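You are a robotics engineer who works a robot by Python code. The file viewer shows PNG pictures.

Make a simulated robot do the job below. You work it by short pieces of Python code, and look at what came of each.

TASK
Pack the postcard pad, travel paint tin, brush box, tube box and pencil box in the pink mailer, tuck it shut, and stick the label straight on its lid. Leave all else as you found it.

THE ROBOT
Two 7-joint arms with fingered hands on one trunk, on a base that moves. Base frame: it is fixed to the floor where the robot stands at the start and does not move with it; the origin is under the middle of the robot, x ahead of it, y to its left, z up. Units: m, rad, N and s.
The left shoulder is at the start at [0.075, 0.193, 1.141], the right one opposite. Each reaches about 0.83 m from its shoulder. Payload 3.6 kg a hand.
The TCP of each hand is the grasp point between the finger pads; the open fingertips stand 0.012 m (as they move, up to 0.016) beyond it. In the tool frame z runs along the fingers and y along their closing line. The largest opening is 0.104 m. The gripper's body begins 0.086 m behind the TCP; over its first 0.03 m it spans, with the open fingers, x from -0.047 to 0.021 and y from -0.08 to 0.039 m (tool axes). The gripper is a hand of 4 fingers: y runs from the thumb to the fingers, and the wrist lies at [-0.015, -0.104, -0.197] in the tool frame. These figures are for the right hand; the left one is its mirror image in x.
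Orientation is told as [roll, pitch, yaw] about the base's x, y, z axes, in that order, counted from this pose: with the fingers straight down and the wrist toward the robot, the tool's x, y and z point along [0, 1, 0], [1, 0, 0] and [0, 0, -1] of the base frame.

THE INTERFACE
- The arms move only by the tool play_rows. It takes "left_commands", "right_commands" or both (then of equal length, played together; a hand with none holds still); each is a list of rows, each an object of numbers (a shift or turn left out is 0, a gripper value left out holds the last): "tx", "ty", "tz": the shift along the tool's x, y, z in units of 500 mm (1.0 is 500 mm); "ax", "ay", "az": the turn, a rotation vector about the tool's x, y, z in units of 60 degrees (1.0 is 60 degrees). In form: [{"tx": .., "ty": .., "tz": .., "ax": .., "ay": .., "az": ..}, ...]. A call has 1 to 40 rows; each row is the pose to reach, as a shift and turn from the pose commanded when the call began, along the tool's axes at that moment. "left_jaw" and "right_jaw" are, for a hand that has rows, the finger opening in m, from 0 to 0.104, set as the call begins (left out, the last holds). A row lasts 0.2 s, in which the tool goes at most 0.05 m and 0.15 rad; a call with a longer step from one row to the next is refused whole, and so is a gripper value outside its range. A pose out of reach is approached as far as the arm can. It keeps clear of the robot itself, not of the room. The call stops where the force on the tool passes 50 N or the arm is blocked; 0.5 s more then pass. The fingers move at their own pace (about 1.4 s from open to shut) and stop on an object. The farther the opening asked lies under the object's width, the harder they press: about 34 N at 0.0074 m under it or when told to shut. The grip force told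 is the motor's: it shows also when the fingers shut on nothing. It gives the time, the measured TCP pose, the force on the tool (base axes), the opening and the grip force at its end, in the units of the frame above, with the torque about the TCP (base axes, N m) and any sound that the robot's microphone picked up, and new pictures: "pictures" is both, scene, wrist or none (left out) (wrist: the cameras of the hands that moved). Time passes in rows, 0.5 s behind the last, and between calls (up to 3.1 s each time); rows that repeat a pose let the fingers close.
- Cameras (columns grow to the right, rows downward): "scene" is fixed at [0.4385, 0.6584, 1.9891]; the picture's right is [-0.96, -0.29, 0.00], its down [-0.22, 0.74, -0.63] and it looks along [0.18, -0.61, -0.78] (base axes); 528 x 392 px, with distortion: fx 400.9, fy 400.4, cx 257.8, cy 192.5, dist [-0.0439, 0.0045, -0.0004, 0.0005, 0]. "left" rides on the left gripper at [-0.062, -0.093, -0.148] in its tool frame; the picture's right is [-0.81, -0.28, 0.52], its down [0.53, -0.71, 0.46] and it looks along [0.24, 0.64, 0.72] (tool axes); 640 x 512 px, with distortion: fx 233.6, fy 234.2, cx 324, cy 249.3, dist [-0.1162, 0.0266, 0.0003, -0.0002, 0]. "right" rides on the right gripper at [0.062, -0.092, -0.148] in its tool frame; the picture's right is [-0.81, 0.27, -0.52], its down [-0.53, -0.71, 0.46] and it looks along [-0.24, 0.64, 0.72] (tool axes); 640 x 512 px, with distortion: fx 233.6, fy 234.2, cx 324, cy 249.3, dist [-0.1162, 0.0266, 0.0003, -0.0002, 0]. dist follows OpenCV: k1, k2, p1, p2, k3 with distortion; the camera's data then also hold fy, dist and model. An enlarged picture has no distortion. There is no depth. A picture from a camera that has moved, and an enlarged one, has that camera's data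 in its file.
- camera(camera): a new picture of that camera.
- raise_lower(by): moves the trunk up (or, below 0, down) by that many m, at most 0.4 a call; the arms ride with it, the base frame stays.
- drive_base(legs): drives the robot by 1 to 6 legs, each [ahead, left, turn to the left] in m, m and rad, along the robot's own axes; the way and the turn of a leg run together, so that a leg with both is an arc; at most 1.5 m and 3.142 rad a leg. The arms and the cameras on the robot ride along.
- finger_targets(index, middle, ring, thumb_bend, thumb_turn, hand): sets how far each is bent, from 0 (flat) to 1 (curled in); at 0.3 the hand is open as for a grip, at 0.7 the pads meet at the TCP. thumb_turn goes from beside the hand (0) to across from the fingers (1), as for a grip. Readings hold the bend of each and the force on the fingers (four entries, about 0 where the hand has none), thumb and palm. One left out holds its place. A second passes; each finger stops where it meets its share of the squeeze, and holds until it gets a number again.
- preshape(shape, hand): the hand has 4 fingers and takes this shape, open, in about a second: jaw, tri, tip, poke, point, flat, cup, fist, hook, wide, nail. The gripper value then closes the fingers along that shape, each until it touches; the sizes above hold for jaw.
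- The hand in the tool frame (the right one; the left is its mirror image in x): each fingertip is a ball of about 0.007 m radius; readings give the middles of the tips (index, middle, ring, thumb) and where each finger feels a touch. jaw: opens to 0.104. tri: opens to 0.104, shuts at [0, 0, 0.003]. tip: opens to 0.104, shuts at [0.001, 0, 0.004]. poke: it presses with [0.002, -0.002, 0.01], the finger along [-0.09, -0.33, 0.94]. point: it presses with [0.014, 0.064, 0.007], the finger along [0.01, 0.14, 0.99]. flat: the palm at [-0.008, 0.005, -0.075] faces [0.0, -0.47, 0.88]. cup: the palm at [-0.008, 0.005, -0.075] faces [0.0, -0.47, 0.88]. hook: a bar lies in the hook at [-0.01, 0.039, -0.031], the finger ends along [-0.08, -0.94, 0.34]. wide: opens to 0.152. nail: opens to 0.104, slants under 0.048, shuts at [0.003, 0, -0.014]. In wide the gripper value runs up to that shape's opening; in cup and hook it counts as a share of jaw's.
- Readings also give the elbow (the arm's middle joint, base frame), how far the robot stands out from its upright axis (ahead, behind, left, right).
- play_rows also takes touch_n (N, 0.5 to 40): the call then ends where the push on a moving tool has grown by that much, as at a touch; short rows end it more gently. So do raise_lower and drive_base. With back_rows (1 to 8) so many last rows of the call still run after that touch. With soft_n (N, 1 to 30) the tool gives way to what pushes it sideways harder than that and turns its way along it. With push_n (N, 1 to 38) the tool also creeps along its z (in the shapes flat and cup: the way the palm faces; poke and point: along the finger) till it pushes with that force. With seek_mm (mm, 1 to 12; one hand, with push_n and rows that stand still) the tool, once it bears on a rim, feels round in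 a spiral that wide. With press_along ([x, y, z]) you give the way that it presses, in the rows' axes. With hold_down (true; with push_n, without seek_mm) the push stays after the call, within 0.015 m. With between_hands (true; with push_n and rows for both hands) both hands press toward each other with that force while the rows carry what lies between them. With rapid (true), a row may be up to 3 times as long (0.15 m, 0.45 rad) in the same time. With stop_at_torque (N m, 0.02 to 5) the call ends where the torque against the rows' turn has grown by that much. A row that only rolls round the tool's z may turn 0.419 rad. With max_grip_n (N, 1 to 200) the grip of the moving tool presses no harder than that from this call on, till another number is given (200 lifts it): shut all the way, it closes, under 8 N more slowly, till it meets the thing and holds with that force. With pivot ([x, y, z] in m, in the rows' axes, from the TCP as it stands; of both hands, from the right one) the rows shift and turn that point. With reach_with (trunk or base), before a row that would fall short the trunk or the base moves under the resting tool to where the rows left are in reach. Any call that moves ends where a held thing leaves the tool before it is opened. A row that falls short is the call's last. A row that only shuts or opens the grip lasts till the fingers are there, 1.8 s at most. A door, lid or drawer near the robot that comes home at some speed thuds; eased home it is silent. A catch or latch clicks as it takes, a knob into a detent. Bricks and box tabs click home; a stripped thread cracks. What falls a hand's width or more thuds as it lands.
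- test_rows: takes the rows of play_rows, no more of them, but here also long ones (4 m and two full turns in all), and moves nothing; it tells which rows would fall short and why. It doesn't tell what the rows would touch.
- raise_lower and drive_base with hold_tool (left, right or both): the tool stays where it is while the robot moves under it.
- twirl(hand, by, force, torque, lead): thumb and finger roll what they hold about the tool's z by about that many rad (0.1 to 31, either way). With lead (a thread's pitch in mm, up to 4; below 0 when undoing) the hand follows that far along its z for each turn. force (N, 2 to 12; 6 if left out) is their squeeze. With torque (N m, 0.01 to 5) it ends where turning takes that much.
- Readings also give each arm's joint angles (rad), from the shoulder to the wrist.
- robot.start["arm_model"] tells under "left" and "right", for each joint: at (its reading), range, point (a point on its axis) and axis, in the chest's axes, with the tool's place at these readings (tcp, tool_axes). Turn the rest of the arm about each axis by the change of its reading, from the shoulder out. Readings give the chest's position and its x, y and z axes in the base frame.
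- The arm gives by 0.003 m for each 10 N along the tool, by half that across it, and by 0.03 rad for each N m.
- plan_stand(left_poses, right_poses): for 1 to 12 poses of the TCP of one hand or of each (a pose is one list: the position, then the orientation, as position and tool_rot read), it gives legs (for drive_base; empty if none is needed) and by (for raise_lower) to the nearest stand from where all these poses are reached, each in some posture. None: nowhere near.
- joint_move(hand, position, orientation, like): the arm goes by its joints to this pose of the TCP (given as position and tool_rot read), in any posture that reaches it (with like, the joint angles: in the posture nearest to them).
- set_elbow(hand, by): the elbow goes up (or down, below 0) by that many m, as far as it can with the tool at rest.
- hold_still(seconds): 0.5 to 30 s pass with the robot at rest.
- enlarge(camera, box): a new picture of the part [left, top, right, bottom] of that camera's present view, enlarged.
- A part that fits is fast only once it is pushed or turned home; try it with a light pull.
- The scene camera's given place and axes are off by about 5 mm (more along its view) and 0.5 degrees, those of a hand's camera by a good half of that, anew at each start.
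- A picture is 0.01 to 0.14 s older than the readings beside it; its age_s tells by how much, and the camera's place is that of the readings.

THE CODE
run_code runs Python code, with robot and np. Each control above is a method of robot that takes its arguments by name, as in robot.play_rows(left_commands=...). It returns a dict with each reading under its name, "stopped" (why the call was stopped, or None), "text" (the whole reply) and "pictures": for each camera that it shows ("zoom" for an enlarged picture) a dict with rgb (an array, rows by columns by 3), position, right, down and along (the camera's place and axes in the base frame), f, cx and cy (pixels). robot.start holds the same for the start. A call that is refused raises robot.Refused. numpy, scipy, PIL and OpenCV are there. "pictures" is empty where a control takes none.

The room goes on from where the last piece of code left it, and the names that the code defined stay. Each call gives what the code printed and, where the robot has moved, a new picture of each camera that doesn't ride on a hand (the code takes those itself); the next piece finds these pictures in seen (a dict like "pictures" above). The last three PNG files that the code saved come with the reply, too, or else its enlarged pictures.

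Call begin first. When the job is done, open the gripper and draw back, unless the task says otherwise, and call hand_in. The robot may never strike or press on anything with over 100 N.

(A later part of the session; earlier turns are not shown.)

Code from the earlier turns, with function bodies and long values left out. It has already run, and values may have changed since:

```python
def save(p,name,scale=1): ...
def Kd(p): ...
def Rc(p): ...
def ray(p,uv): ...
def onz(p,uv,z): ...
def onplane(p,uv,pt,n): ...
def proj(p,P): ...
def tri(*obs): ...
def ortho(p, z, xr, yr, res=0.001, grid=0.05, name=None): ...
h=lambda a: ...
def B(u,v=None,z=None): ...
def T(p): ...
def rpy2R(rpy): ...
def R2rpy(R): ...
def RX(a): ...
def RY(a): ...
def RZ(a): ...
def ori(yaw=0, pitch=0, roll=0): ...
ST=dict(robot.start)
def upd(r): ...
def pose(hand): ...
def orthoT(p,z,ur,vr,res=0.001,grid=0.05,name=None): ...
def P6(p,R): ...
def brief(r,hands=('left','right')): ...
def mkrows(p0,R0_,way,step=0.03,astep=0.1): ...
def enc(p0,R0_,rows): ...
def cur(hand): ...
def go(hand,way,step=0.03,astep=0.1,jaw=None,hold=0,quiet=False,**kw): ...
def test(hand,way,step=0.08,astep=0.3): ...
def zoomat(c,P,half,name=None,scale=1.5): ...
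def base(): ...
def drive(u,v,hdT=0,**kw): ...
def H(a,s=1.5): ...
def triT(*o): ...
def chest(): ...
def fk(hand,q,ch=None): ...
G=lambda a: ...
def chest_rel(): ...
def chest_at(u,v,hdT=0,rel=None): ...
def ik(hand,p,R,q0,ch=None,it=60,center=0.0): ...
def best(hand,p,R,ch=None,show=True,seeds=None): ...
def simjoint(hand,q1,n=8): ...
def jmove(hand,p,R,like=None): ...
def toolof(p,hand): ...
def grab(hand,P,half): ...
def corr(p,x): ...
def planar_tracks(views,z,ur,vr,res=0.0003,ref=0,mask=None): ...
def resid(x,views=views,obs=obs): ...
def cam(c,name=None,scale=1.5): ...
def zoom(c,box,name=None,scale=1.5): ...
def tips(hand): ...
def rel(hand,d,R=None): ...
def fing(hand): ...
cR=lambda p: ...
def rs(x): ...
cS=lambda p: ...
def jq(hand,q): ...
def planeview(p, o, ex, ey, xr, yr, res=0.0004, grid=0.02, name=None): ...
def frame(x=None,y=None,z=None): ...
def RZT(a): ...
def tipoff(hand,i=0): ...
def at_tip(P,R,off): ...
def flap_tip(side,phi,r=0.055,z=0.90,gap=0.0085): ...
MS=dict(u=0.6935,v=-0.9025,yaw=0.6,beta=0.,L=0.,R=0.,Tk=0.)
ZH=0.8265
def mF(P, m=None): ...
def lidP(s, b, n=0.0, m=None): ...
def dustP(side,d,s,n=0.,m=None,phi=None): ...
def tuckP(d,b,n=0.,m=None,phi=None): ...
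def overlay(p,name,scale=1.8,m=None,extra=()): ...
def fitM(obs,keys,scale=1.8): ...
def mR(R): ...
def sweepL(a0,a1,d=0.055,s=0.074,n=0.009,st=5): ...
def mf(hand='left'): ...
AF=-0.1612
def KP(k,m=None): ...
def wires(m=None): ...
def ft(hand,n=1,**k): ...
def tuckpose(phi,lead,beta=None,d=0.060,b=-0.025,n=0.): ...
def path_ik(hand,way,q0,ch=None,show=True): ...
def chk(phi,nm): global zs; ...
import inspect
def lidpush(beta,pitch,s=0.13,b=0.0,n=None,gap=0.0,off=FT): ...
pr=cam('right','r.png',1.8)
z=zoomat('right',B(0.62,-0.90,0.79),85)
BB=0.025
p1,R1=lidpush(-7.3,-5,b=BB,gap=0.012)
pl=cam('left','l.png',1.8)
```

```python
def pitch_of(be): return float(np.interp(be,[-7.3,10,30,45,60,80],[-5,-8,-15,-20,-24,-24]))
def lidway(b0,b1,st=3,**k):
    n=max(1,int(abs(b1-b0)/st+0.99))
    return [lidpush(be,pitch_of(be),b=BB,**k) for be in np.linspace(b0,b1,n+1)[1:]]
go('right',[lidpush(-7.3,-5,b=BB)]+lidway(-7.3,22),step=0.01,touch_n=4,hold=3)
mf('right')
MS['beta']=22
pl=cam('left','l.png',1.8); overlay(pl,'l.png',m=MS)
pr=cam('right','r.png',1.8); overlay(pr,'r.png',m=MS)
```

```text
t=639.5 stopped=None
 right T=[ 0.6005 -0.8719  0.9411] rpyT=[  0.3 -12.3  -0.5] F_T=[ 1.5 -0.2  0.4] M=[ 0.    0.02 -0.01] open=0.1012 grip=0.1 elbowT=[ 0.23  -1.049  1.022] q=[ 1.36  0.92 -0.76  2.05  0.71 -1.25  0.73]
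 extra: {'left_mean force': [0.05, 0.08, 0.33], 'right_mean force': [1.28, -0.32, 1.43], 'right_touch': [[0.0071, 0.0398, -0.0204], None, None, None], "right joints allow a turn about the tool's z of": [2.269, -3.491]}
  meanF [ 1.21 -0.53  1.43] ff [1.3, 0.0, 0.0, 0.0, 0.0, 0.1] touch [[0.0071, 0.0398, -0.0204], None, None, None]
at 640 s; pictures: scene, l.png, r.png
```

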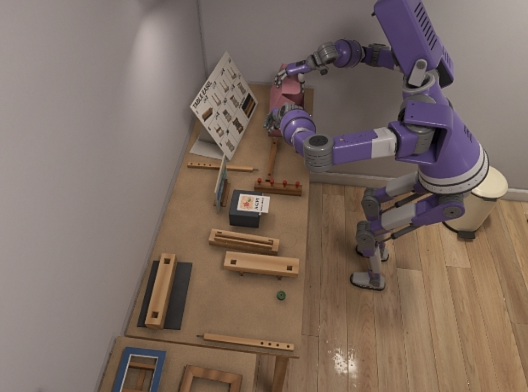

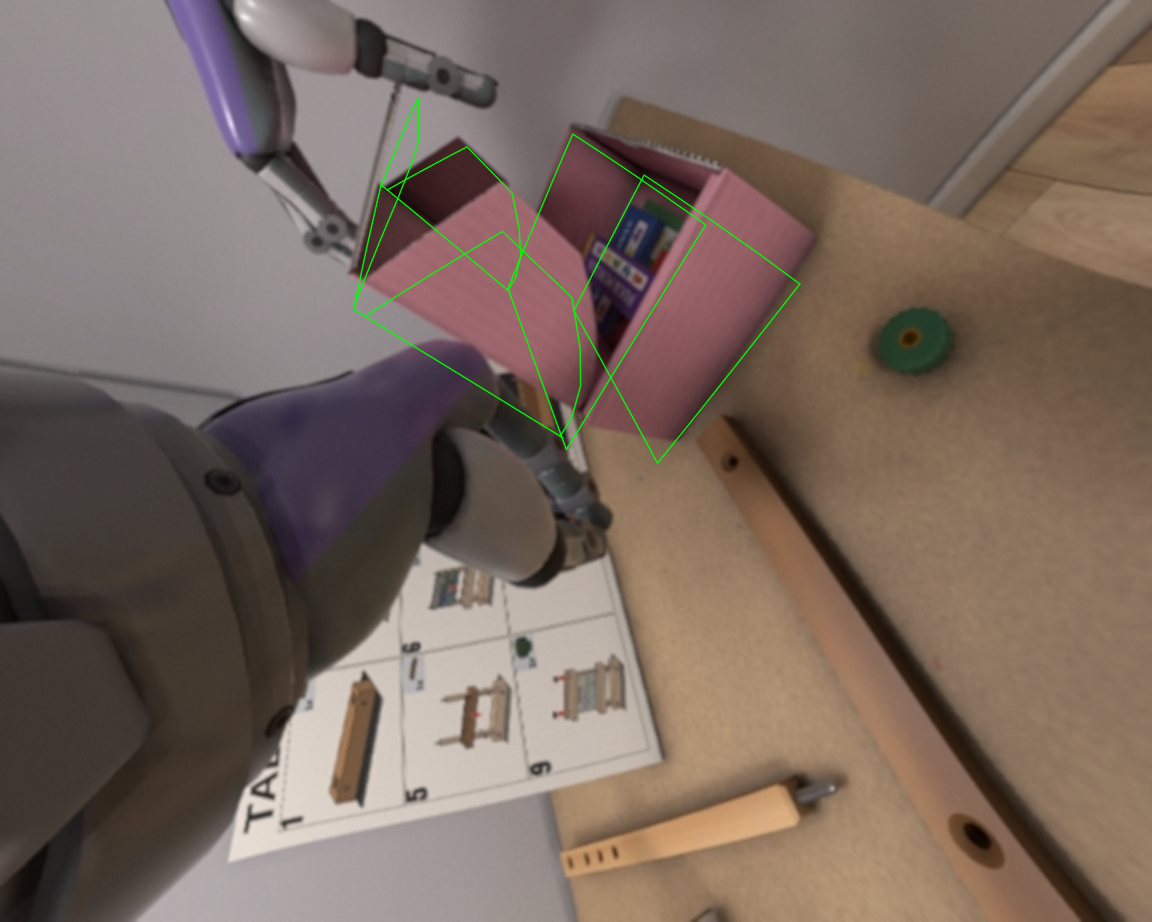

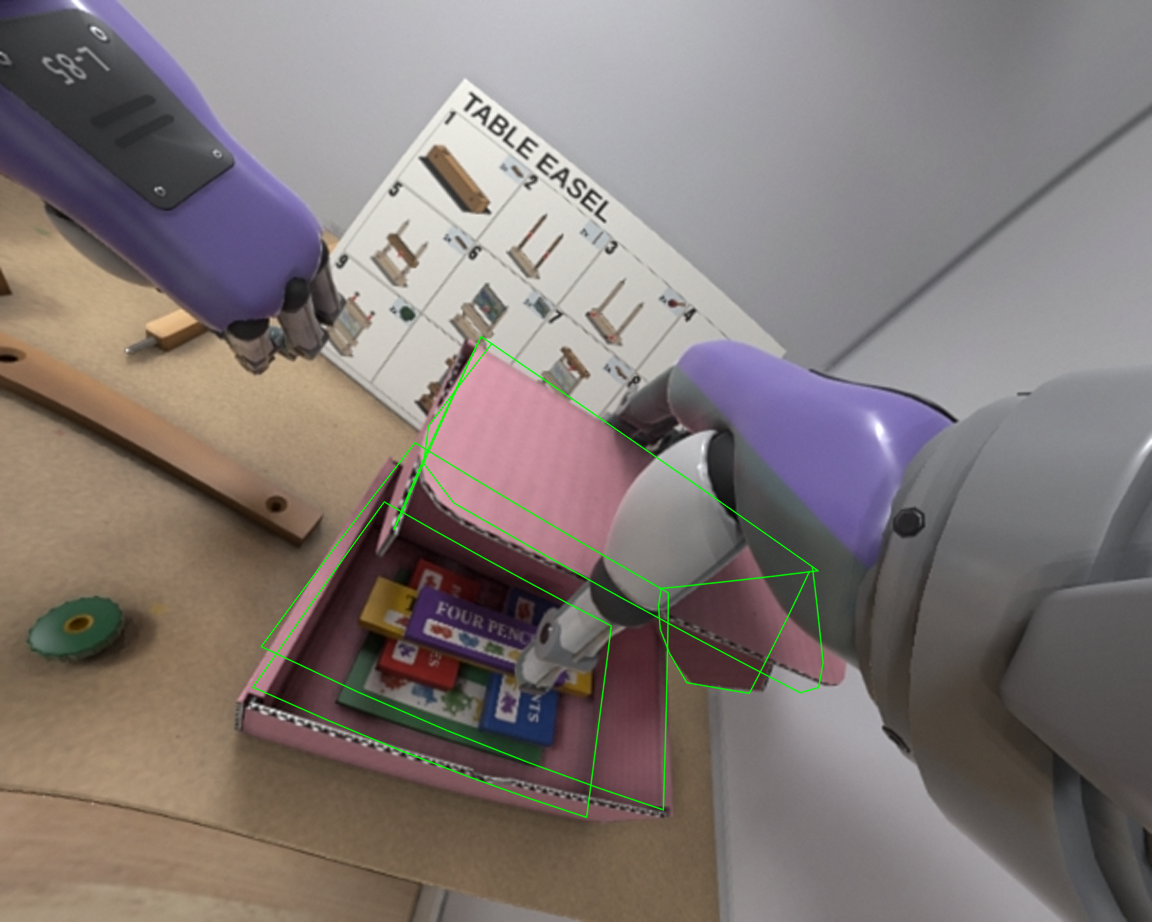

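```python
obs=[(pl,'FRt',(572,125)),(pl,'FLt',(733,173)),(pl,'FLb',(815,238)),(pl,'lidL',(351,270)),(pl,'L0',(501,183)),(pl,'R0',(459,137)),(pr,'FLt',(237,703)),(pr,'FRt',(669,813)),(pr,'lidL',(470,340)),(pr,'BLi',(401,462))]
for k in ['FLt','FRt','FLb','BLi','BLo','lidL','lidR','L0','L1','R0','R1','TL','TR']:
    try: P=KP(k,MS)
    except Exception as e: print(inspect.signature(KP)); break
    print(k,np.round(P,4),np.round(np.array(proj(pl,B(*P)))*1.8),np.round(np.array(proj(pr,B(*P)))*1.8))
```

```text
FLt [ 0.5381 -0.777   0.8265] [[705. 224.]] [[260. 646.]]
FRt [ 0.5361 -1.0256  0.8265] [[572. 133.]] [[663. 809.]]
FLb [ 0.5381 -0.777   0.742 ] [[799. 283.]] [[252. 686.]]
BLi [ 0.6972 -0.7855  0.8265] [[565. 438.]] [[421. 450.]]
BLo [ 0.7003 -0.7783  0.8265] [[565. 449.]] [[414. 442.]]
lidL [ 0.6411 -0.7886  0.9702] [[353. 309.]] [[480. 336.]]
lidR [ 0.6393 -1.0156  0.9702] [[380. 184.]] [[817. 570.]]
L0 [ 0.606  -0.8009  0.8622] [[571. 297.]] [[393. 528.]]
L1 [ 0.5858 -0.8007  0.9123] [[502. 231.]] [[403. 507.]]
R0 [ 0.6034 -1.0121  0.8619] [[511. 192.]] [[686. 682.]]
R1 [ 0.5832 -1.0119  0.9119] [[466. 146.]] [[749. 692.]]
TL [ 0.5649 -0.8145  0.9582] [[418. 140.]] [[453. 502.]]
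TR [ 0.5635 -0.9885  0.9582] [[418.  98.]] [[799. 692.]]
at 640 s; pictures: none, as the robot has not moved
```

```python
obs=[(pl,'FRt',(572,125)),(pl,'FLt',(733,173)),(pl,'FLb',(815,238)),(pl,'lidL',(351,270)),(pl,'L1',(501,183)),(pl,'L0',(583,258)),(pl,'R1',(459,137)),(pr,'FLt',(237,703)),(pr,'FRt',(669,813)),(pr,'lidL',(470,340)),(pr,'BLi',(401,462)),(pr,'L1',(382,550))]
r=fitM(obs,['u','v','yaw','beta','L','R']); print(r); print(MS)
```

```text
{'u': 0.6829, 'v': -0.8964, 'yaw': 4.2522, 'beta': 19.4785, 'L': 98.7828, 'R': 82.4209, 'Tk': 77} res mm [1.8 2.9 3.5 2.  3.  0.8 2.2 2.  4.1 3.6 4.2 4.3]
None
{'u': 0.6829315643832833, 'v': -0.8964468662901972, 'yaw': 4.25218860014096, 'beta': 19.47852525903814, 'L': 98.78281287541336, 'R': 82.42089872877285, 'Tk': 77}
at 640 s; pictures: none, as the robot has not moved
```

```python
z1=zoom('right',[110,170,490,474]); overlay(z1,'z1.png',m=MS)
z2=zoom('left',[170,30,470,270]); overlay(z2,'z2.png',m=MS)
z3=zoom('scene',[245,55,325,140]); overlay(z3,'z3.png',m=MS)
```

```text
at 640 s; pictures: z1.png, z2.png, z3.png
```

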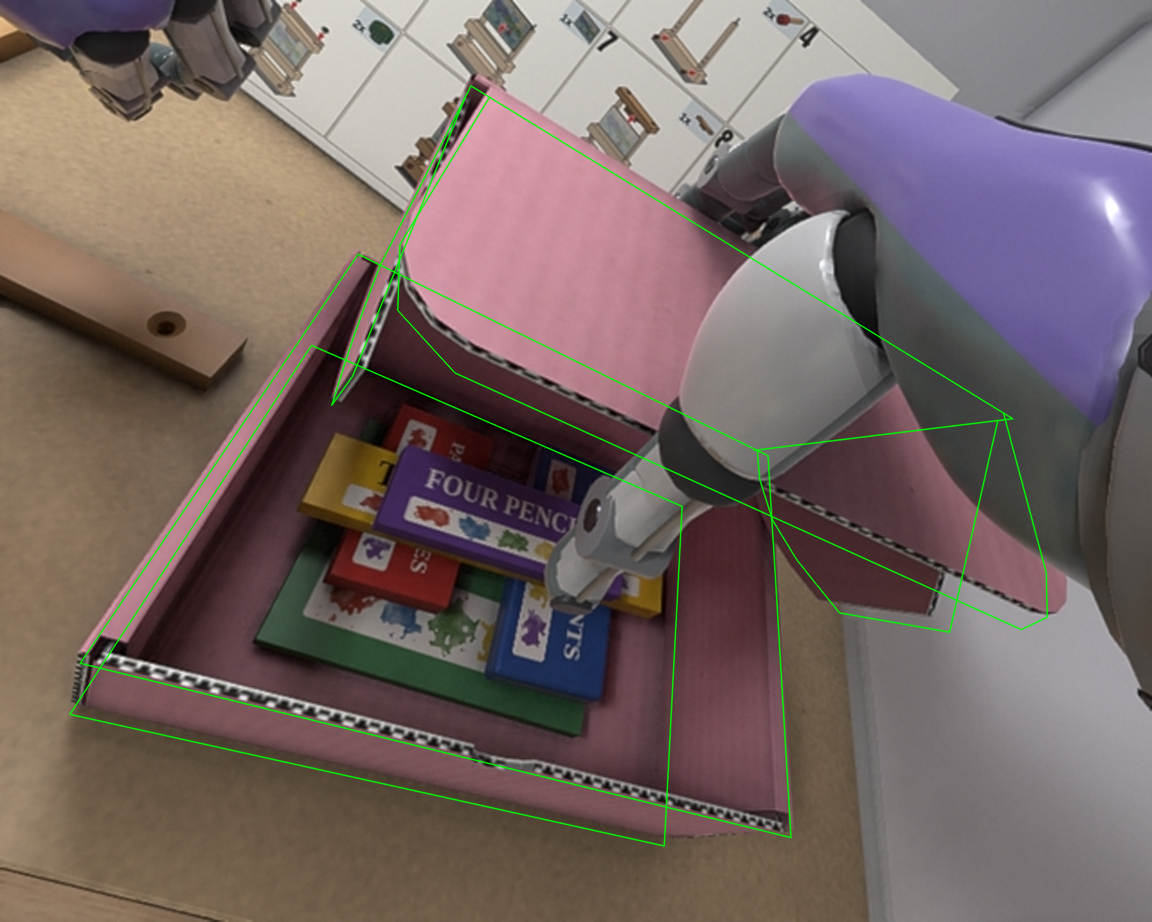

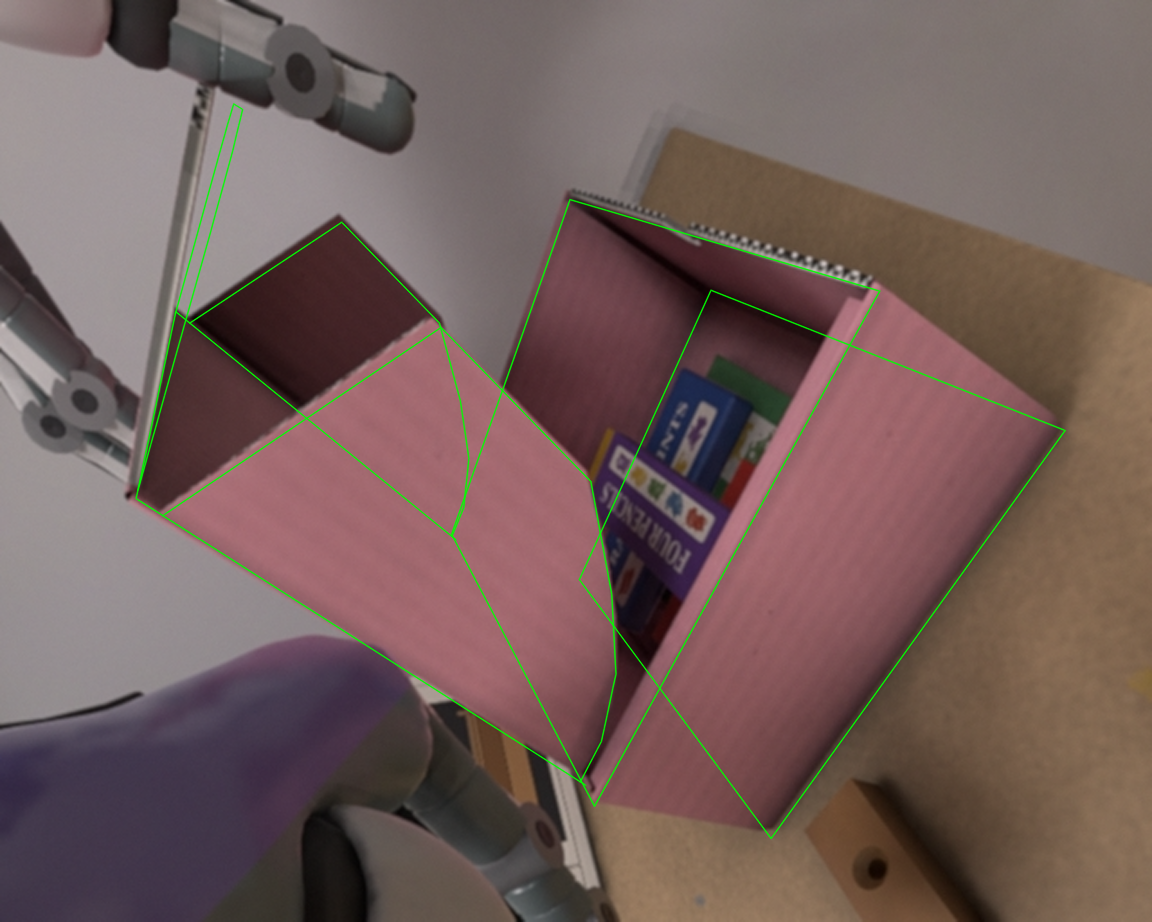

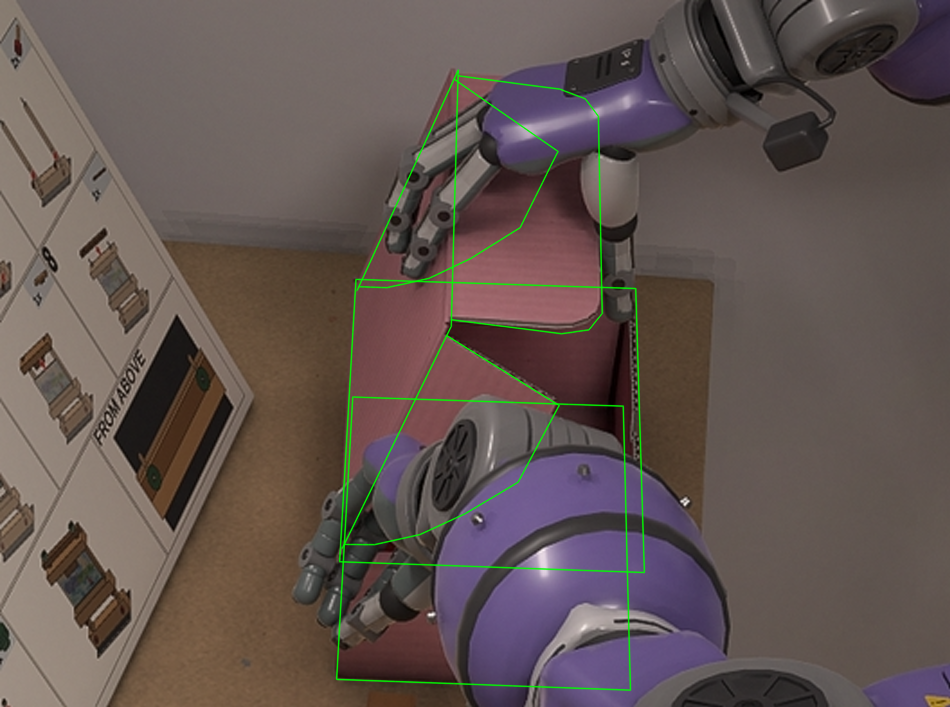

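```python
obs=[(z1,'lidL',(476,77)),(z1,'L1',(337,402)),(z1,'R1',(932,614)),(z1,'R0',(830,603)),(z1,'FRt',(788,831)),(z1,'FLt',(79,657)),(z1,'BLo',(360,255)),(z1,'TR',(1040,613))]
fitM(obs,['u','v','yaw','beta','L','R','Tk'])
overlay(z1,'z1.png',m=MS); overlay(z2,'z2.png',m=MS)
print(tips('right'),tuckP(0.077,0.025))
```

```text
{'u': 0.6841, 'v': -0.8953, 'yaw': 4.9669, 'beta': 19.6487, 'L': 97.7637, 'R': 87.4022, 'Tk': 71.6646} res mm [3.2 6.4 2.4 1.3 1.9 2.4 2.2 1.2]
[[ 0.65   -0.8662  0.9471]
 [ 0.6592 -0.884   0.9497]
 [ 0.6594 -0.9002  0.9544]
 [ 0.5414 -0.8721  0.9268]] [ 0.5533 -0.8816  0.9707]
at 640 s; pictures: z1.png, z2.png
```

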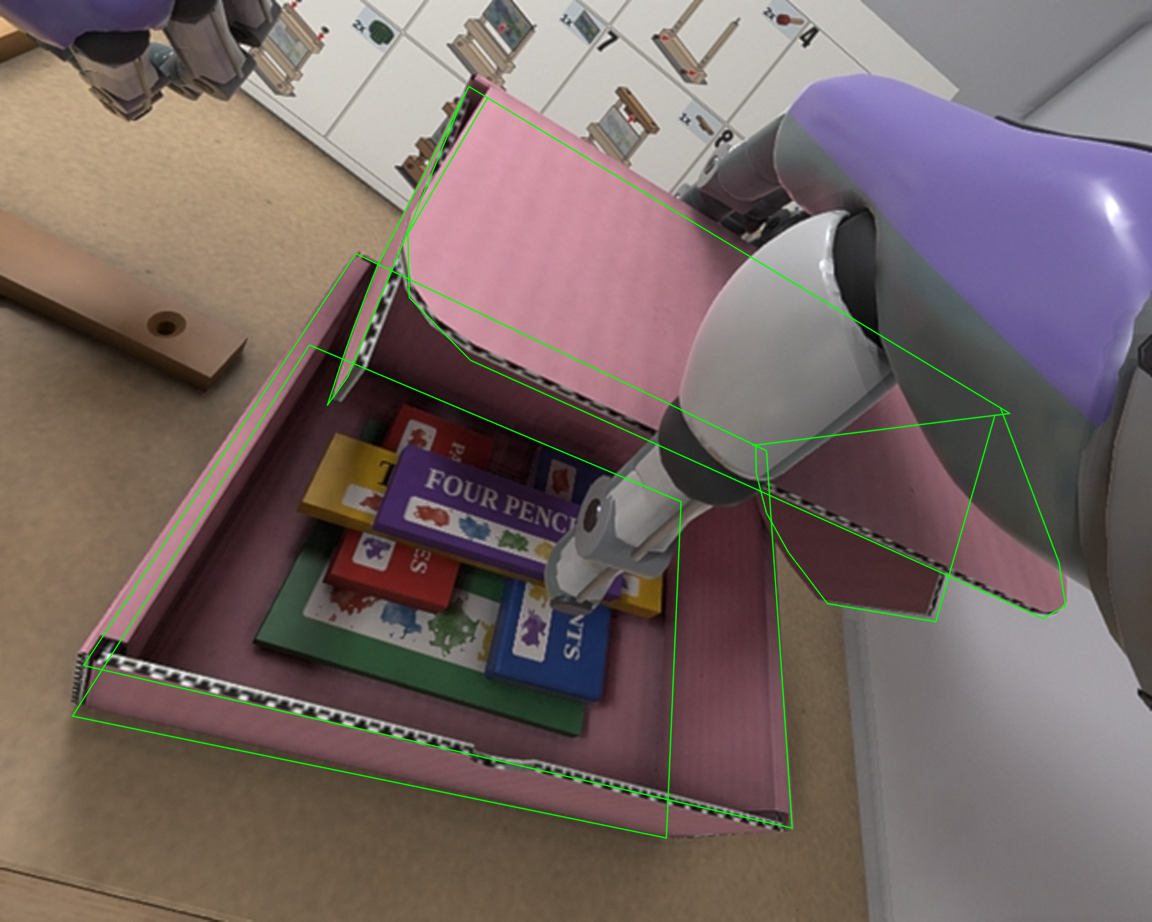

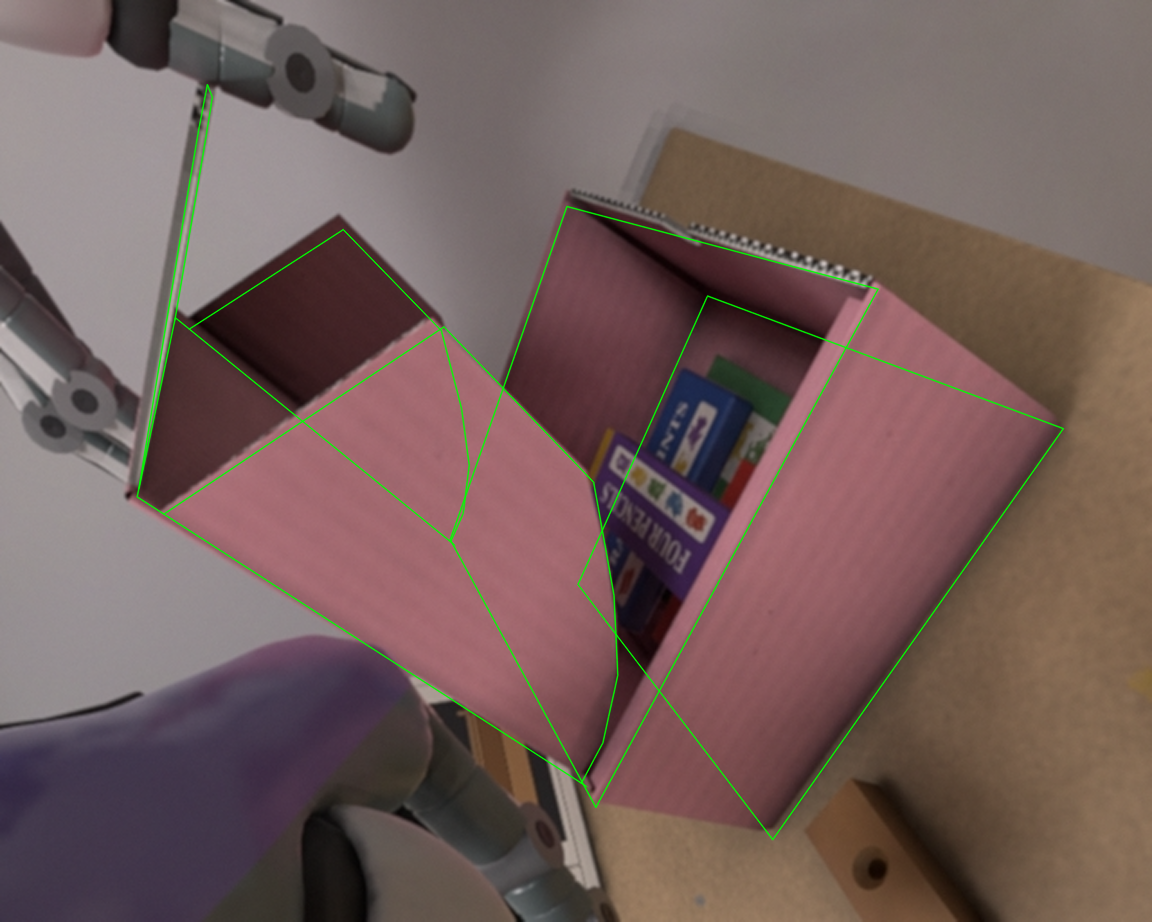

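```python
MS.update({'R':89,'yaw':4.5})
print('front wall at b=.09',mF([AF,0.09,0.79]))
RLf=ori(-50,-40,0)
way=[(B(0.56,-0.68,0.875),ori(-80,-32,0)),(B(0.48,-0.72,0.86),ori(-60,-38,0)),(B(0.465,-0.815,0.82),RLf),(B(0.465,-0.825,0.79),RLf)]
path_ik('left',way,np.array(ST['left_joint angles']))
go('left',way[:3],step=0.025,astep=0.08,touch_n=4)
print(tips('left'))
pl=cam('left','l.png',1.8); overlay(pl,'l.png',m=MS)
pr=cam('right','r.png',1.8); overlay(pr,'r.png',m=MS)
```

```text
front wall at b=.09 [ 0.5163 -0.8183  0.79  ]
  T [ 0.56  -0.68   0.875] e 0.000 m 0.37 [ 1.84  0.65 -1.67  2.14  0.47 -0.94  0.41] elbow [ 0.459 -0.288  1.077] wrist [ 0.453 -0.575  1.04 ]
  T [ 0.48 -0.72  0.86] e 0.000 m 0.24 [ 1.52  0.41 -1.69  2.28 -0.15 -1.48  0.79] elbow [ 0.44  -0.355  0.983] wrist [ 0.328 -0.622  0.991]
  T [ 0.465 -0.815  0.82 ] e 0.000 m 0.46 [ 1.37  0.06 -1.72  1.89 -0.36 -1.54  0.94] elbow [ 0.405 -0.458  0.937] wrist [ 0.296 -0.725  0.935]
  T [ 0.465 -0.825  0.79 ] e 0.000 m 0.43 [ 1.34  0.03 -1.75  1.78 -0.4  -1.48  0.99] elbow [ 0.395 -0.465  0.929] wrist [ 0.296 -0.735  0.905]
  off target by 0.0082
t=651.7 stopped=None
 left T=[ 0.462  -0.8127  0.8127] rpyT=[ 32.5 -23.8 -57.4] F_T=[-0.2  0.3 -0.1] M=[-0.02 -0.02 -0.03] open=0.0000 grip=5.9 elbowT=[ 0.399 -0.448  0.928] q=[ 1.34  0.07 -1.7   1.89 -0.38 -1.52  0.92]
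 extra: {'right_touch': [[0.0063, 0.0412, -0.0219], None, None, None], "left joints allow a turn about the tool's z of": [2.094, -1.396]}
[[ 0.4622 -0.8203  0.807 ]
 [ 0.472  -0.8069  0.8165]
 [ 0.4806 -0.7978  0.8277]
 [ 0.4612 -0.808   0.8089]]
at 653 s; pictures: scene, l.png, r.png
```

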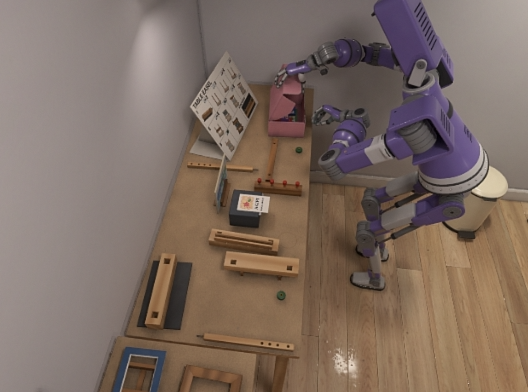

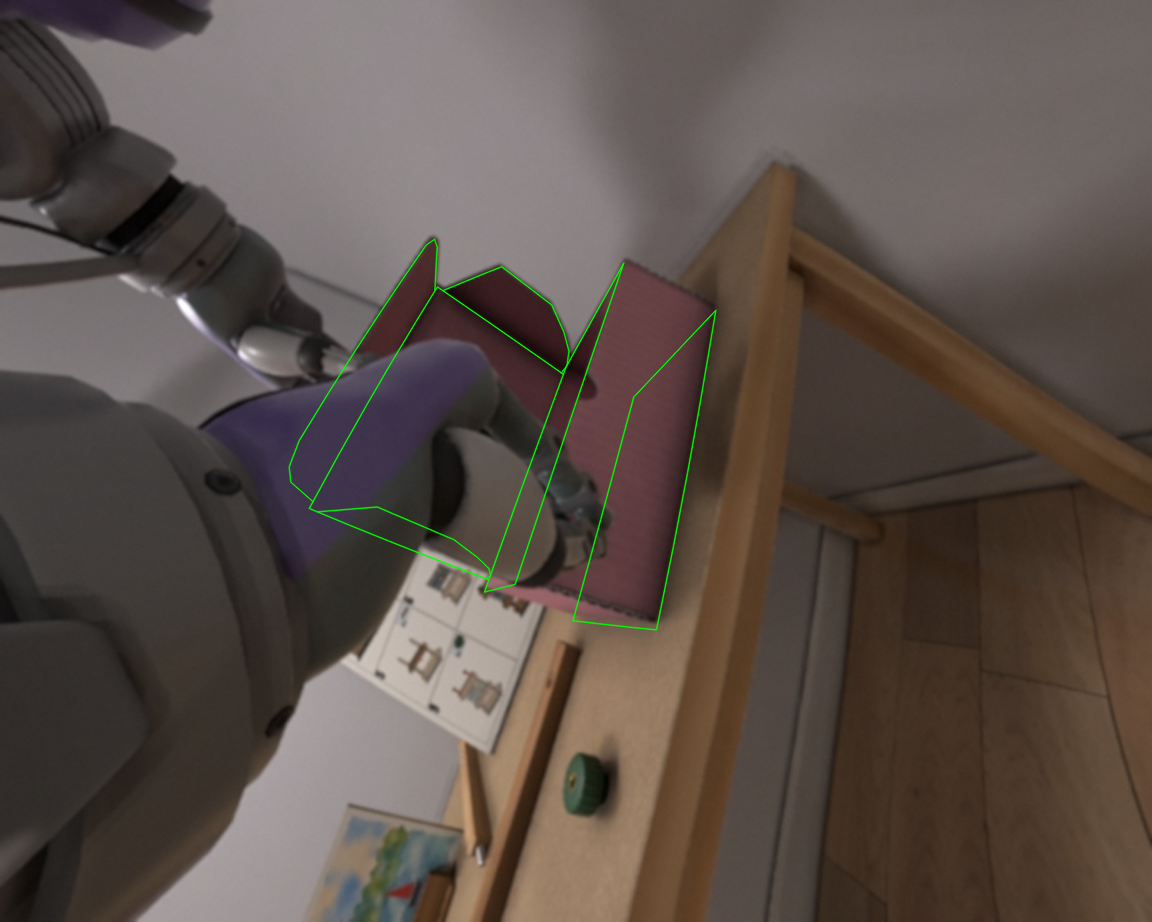

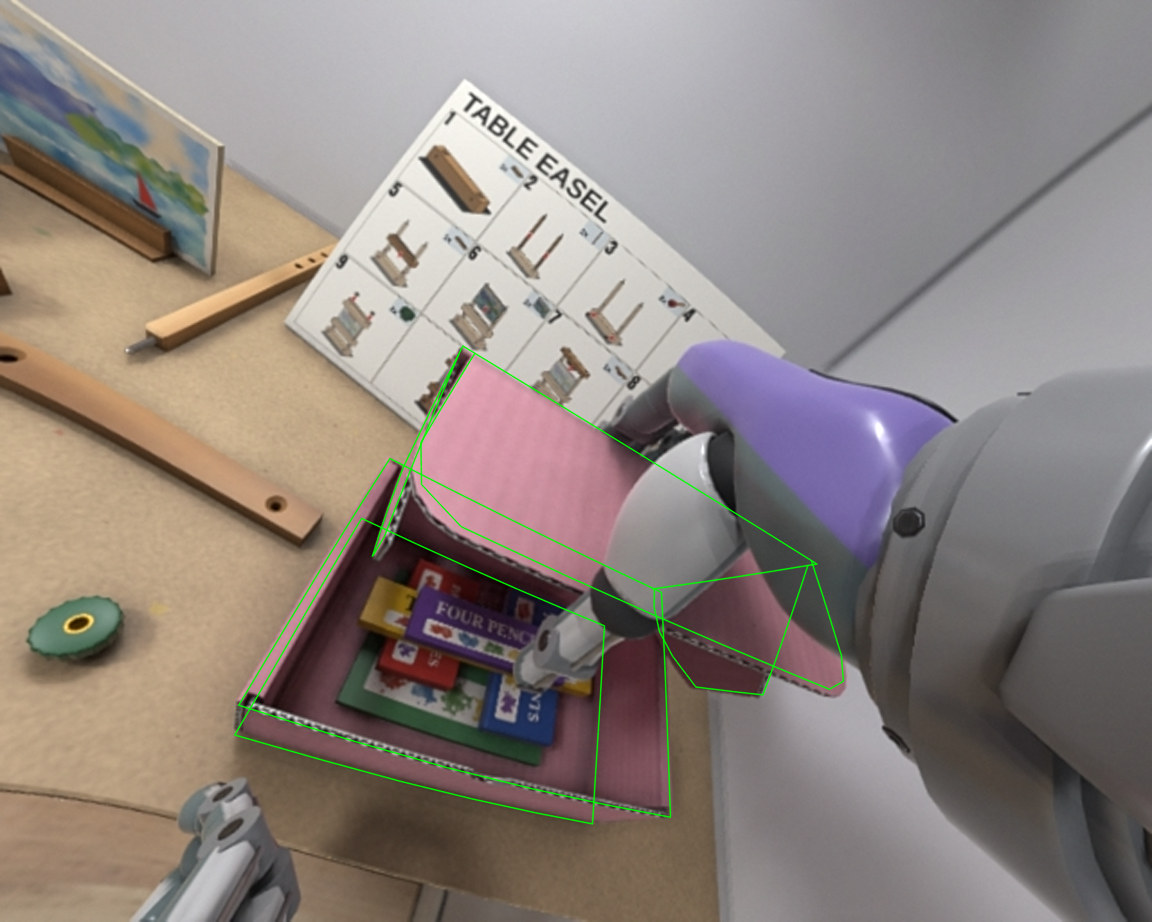

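```python
def oriL(yaw=0,pitch=0,roll=0):
    y,p=np.radians(yaw),np.radians(pitch)
    h=np.array([np.cos(y),np.sin(y),0]); up=np.array([0,0,1.])
    z=-np.sin(p)*h-np.cos(p)*up; yy=np.cos(p)*h-np.sin(p)*up
    R=frame(z=z,y=yy)
    r=np.radians(roll); 
    return R@np.array([[np.cos(r),0,np.sin(r)],[0,1,0],[-np.sin(r),0,np.cos(r)]])
print(np.round(oriL(0,-30)-ori(0,-30),4).max(), np.round(oriL(-90,0)-ori(-90,0),4).max())
go('left',[(B(0.475,-0.83,0.79),RLf)],step=0.015,touch_n=4)
go('left',[(B(0.503,-0.83,0.79),RLf)],step=0.004,touch_n=6,hold=2); mf('left'); mf('right')
print(tips('left'))
pl=cam('left','l.png',1.8); overlay(pl,'l.png',m=MS)
z1=zoom('right',[110,170,490,474]); overlay(z1,'z1.png',m=MS)
```

```text
0.0 0.0
t=657.2 stopped=None
 left T=[ 0.478  -0.8311  0.791 ] rpyT=[ 33.1 -24.5 -57.3] F_T=[ 0.1  0.8 -0.9] M=[ 0.01 -0.    0.  ] open=0.0000 grip=6.2 elbowT=[ 0.391 -0.465  0.925] q=[ 1.34  0.03 -1.72  1.74 -0.4  -1.45  0.97]
 extra: {'right_touch': [[0.0063, 0.0389, -0.0197], None, None, None], "left joints allow a turn about the tool's z of": [1.92, -1.222]}
t=659.4 stopped=None
 left T=[ 0.505  -0.8302  0.7906] rpyT=[ 33.2 -24.6 -57.2] F_T=[-3.1 -0.1 -0.1] M=[-0.01 -0.06  0.07] open=0.0000 grip=5.8 elbowT=[ 0.4   -0.464  0.933] q=[ 1.36  0.05 -1.69  1.7  -0.38 -1.38  0.96]
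 extra: {'left_mean force': [-2.46, 0.68, 0.11], 'left_touch': [None, None, [0.034, 0.0193, -0.0065], None], 'right_mean force': [1.28, -0.52, 0.04], 'right_touch': [[0.0068, 0.0429, -0.0175], None, None, None], "left joints allow a turn about the tool's z of": [1.92, -1.396]}
  meanF [-2.31  1.08  0.11] ff [0.0, 0.0, 2.3, 0.0, 0.0, 0.0] touch [None, None, [0.034, 0.0193, -0.0065], None]
  meanF [ 1.17 -0.73  0.04] ff [1.1, 0.0, 0.0, 0.0, 0.1, 0.0] touch [[0.0068, 0.0429, -0.0175], None, None, None]
[[ 0.5054 -0.8378  0.785 ]
 [ 0.515  -0.8243  0.7945]
 [ 0.521  -0.8133  0.8054]
 [ 0.5042 -0.8256  0.7868]]
at 661 s; pictures: scene, l.png, z1.png
```

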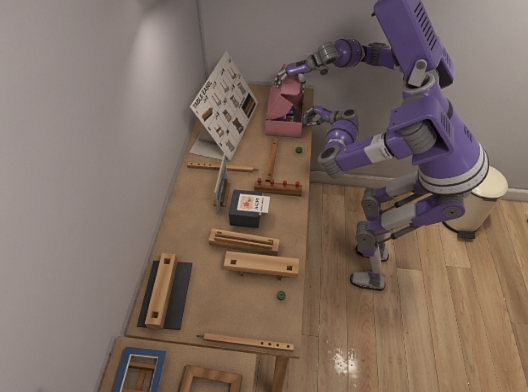

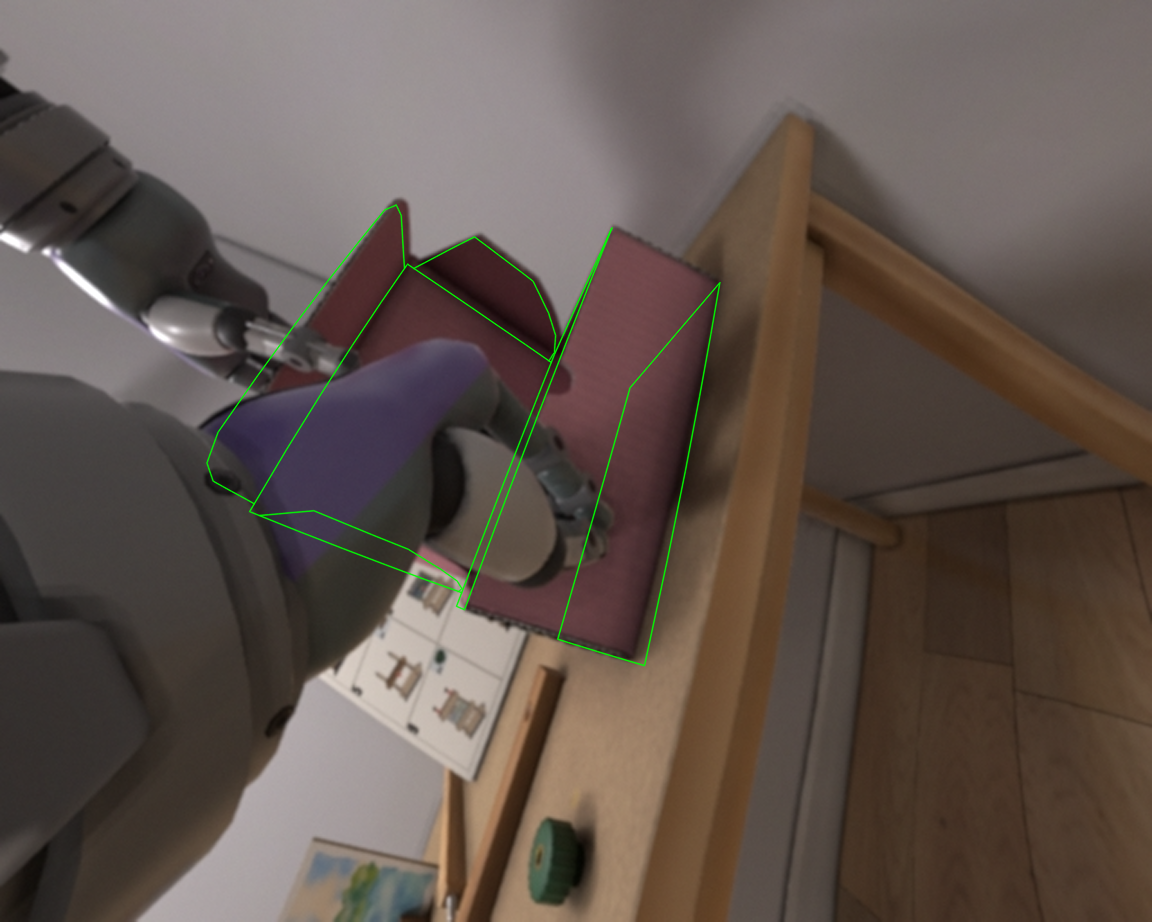

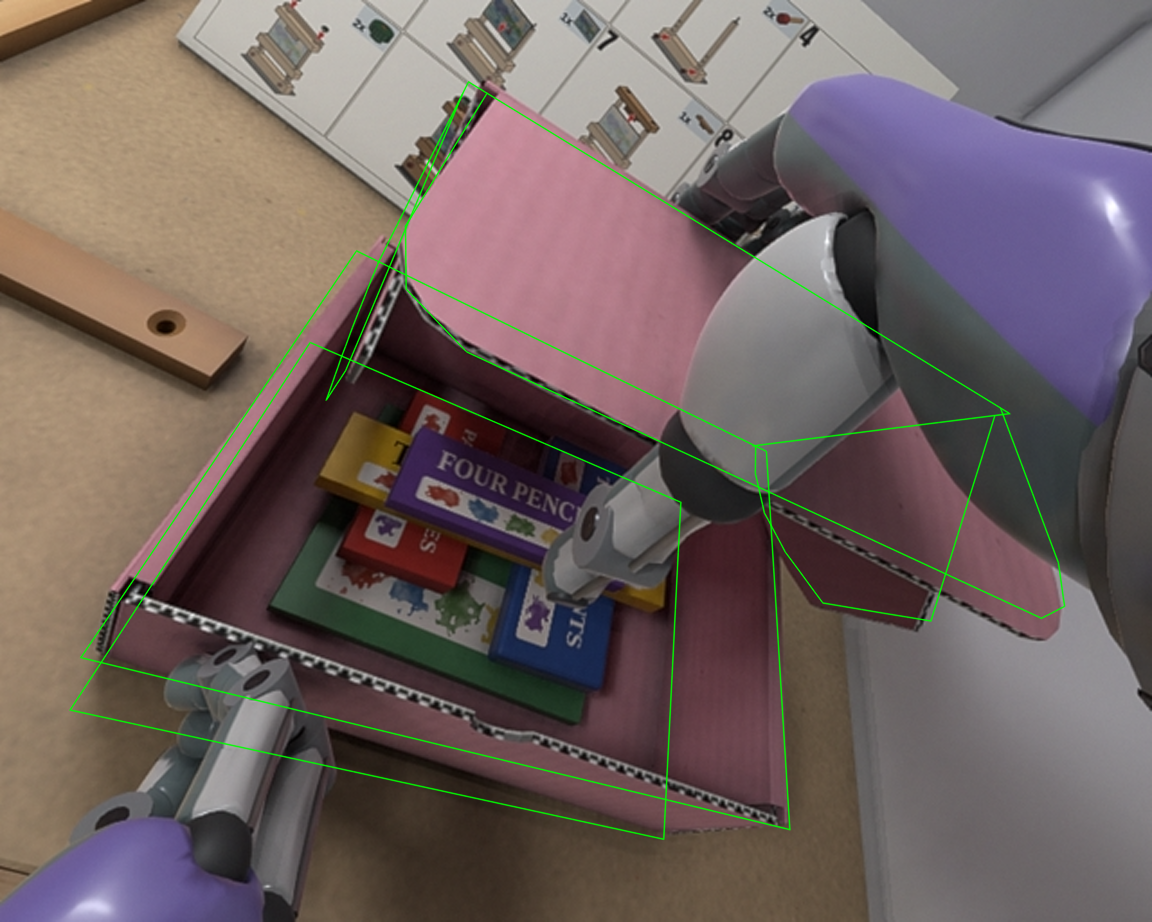

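```python
obs=[(z1,'lidL',(487,82)),(z1,'L1',(350,381)),(z1,'R1',(918,629)),(z1,'R0',(815,606)),(z1,'FRt',(784,824)),(z1,'FLt',(111,592)),(z1,'BLo',(383,239)),(z1,'TR',(1032,639))]
fitM(obs,['u','v','yaw','beta','L','R','Tk'])
p,R=pose('right'); c=T(p+R@np.array([0.0068,0.0429,-0.0175])); print('contact',c, 'hinge',mF([0,0.025,ZH]))
d=c-mF([0,0.025,ZH]); print('r',np.hypot(d[0],d[2]),'beta',np.degrees(np.arctan2(-d[0],d[2])))
print(tips('right'))
```

```text
{'u': 0.6921, 'v': -0.9009, 'yaw': 1.7837, 'beta': 23.0145, 'L': 98.6866, 'R': 89.5038, 'Tk': 68.9424} res mm [3.  5.2 1.6 0.2 0.9 2.1 0.9 0.5]
contact [ 0.6383 -0.8659  0.9669] hinge [ 0.6913 -0.8759  0.8265]
r 0.15007950172042298 beta 20.676358334535667
[[ 0.6514 -0.8667  0.948 ]
 [ 0.6588 -0.8843  0.9492]
 [ 0.6589 -0.9006  0.9538]
 [ 0.543  -0.8716  0.9276]]
at 661 s; pictures: none, as the robot has not moved
```

```python
def pitch_of(be): return float(np.interp(be,[-7.3,10,23,36,45,60,80],[-5,-8,-12,-13,-16,-22,-24]))
w=lidway(22,36,st=2.5); print(T(w[0][0]),T(cur('right')[0]))
go('right',w,step=0.008,touch_n=4,hold=3); mf('right'); mf('left')
MS['beta']=36
z1=zoom('right',[110,170,560,512]); overlay(z1,'z1.png',m=MS)
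z2=zoom('left',[120,80,440,340]); overlay(z2,'z2.png',m=MS)
```

```text
[ 0.5878 -0.8761  0.9404] [ 0.6001 -0.8738  0.942 ]
t=665.6 stopped=None
 right T=[ 0.565  -0.8763  0.9274] rpyT=[ -0.2 -12.7   1.8] F_T=[ 2.7 -0.2 -0.3] M=[ 0.02  0.05 -0.01] open=0.0946 grip=0.1 elbowT=[ 0.194 -1.068  1.035] q=[ 1.27  1.05 -0.76  2.17  0.71 -1.17  0.77]
 extra: {'left_mean force': [-2.1, 0.02, 0.21], 'left_touch': [None, None, [0.0346, 0.0194, -0.0062], None], 'right_mean force': [2.35, 1.51, 0.1], 'right_touch': [[0.0061, 0.0468, 0.0074], None, None, None], "right joints allow a turn about the tool's z of": [1.047, -3.665]}
  meanF [2.57 1.09 0.1 ] ff [1.9, 0.0, 0.0, 0.0, 0.0, 0.0] touch [[0.0061, 0.0468, 0.0074], None, None, None]
  meanF [-2.07  0.37  0.21] ff [0.1, 0.0, 1.9, 0.1, 0.0, 0.0] touch [None, None, [0.0346, 0.0194, -0.0062], None]
at 667 s; pictures: scene, z1.png, z2.png
```

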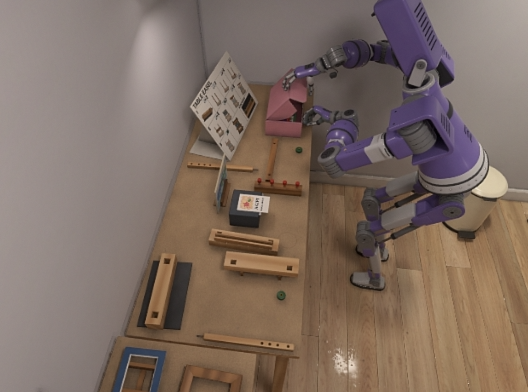

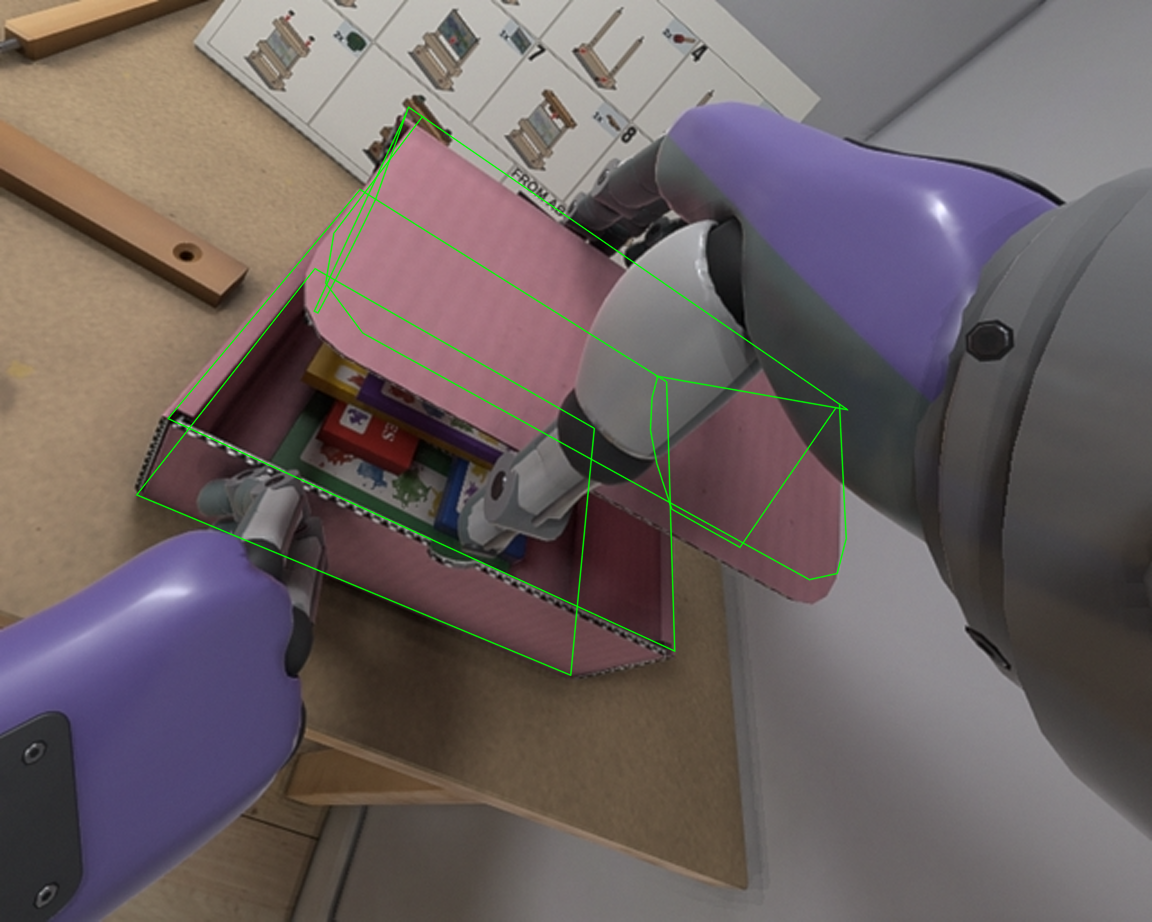

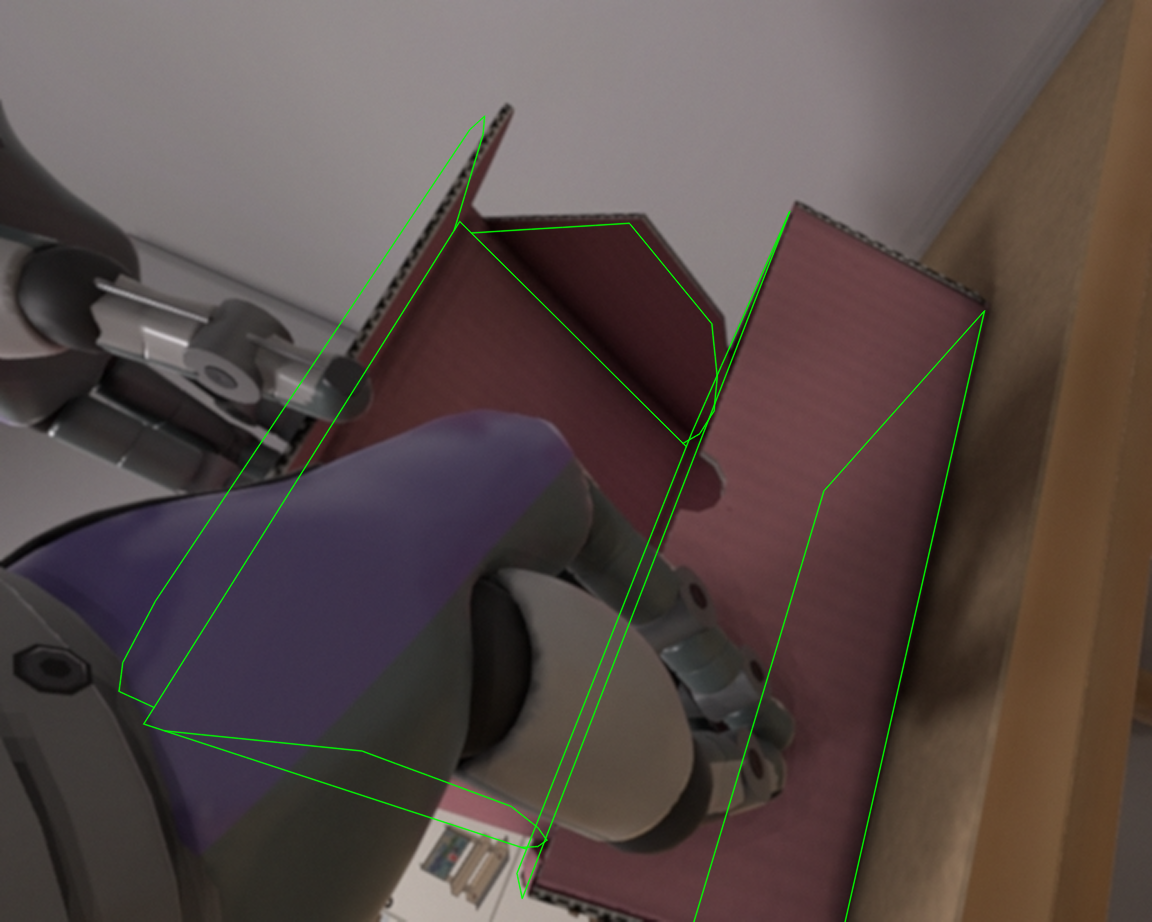

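```python
obs=[(z2,'R1',(644,213)),(z2,'R0',(724,316)),(z2,'lidR',(471,207)),(z2,'TR',(497,118)),(z2,'FRt',(797,202)),(z2,'FRb',(984,303)),(z1,'FRt',(673,655)),(z1,'FLt',(164,415)),(z1,'lidL',(403,118)),(z1,'TR',(806,602))]
fitM(obs,['u','v','yaw','beta','R','Tk'])
z3=zoom('left',[260,125,350,200]); overlay(z3,'z3.png',m=MS)
z4=zoom('right',[320,320,420,410]); overlay(z4,'z4.png',m=MS)
z5=zoom('scene',[255,65,325,140]); overlay(z5,'z5.png',m=MS)
```

```text
{'u': 0.6911, 'v': -0.904, 'yaw': 0.9978, 'beta': 38.1141, 'L': 98.6866, 'R': 87.8011, 'Tk': 69.0041} res mm [0.6 0.2 1.4 2.7 1.7 1.8 1.7 2.6 1.3 2.3]
at 671 s; pictures: z3.png, z4.png, z5.png
```

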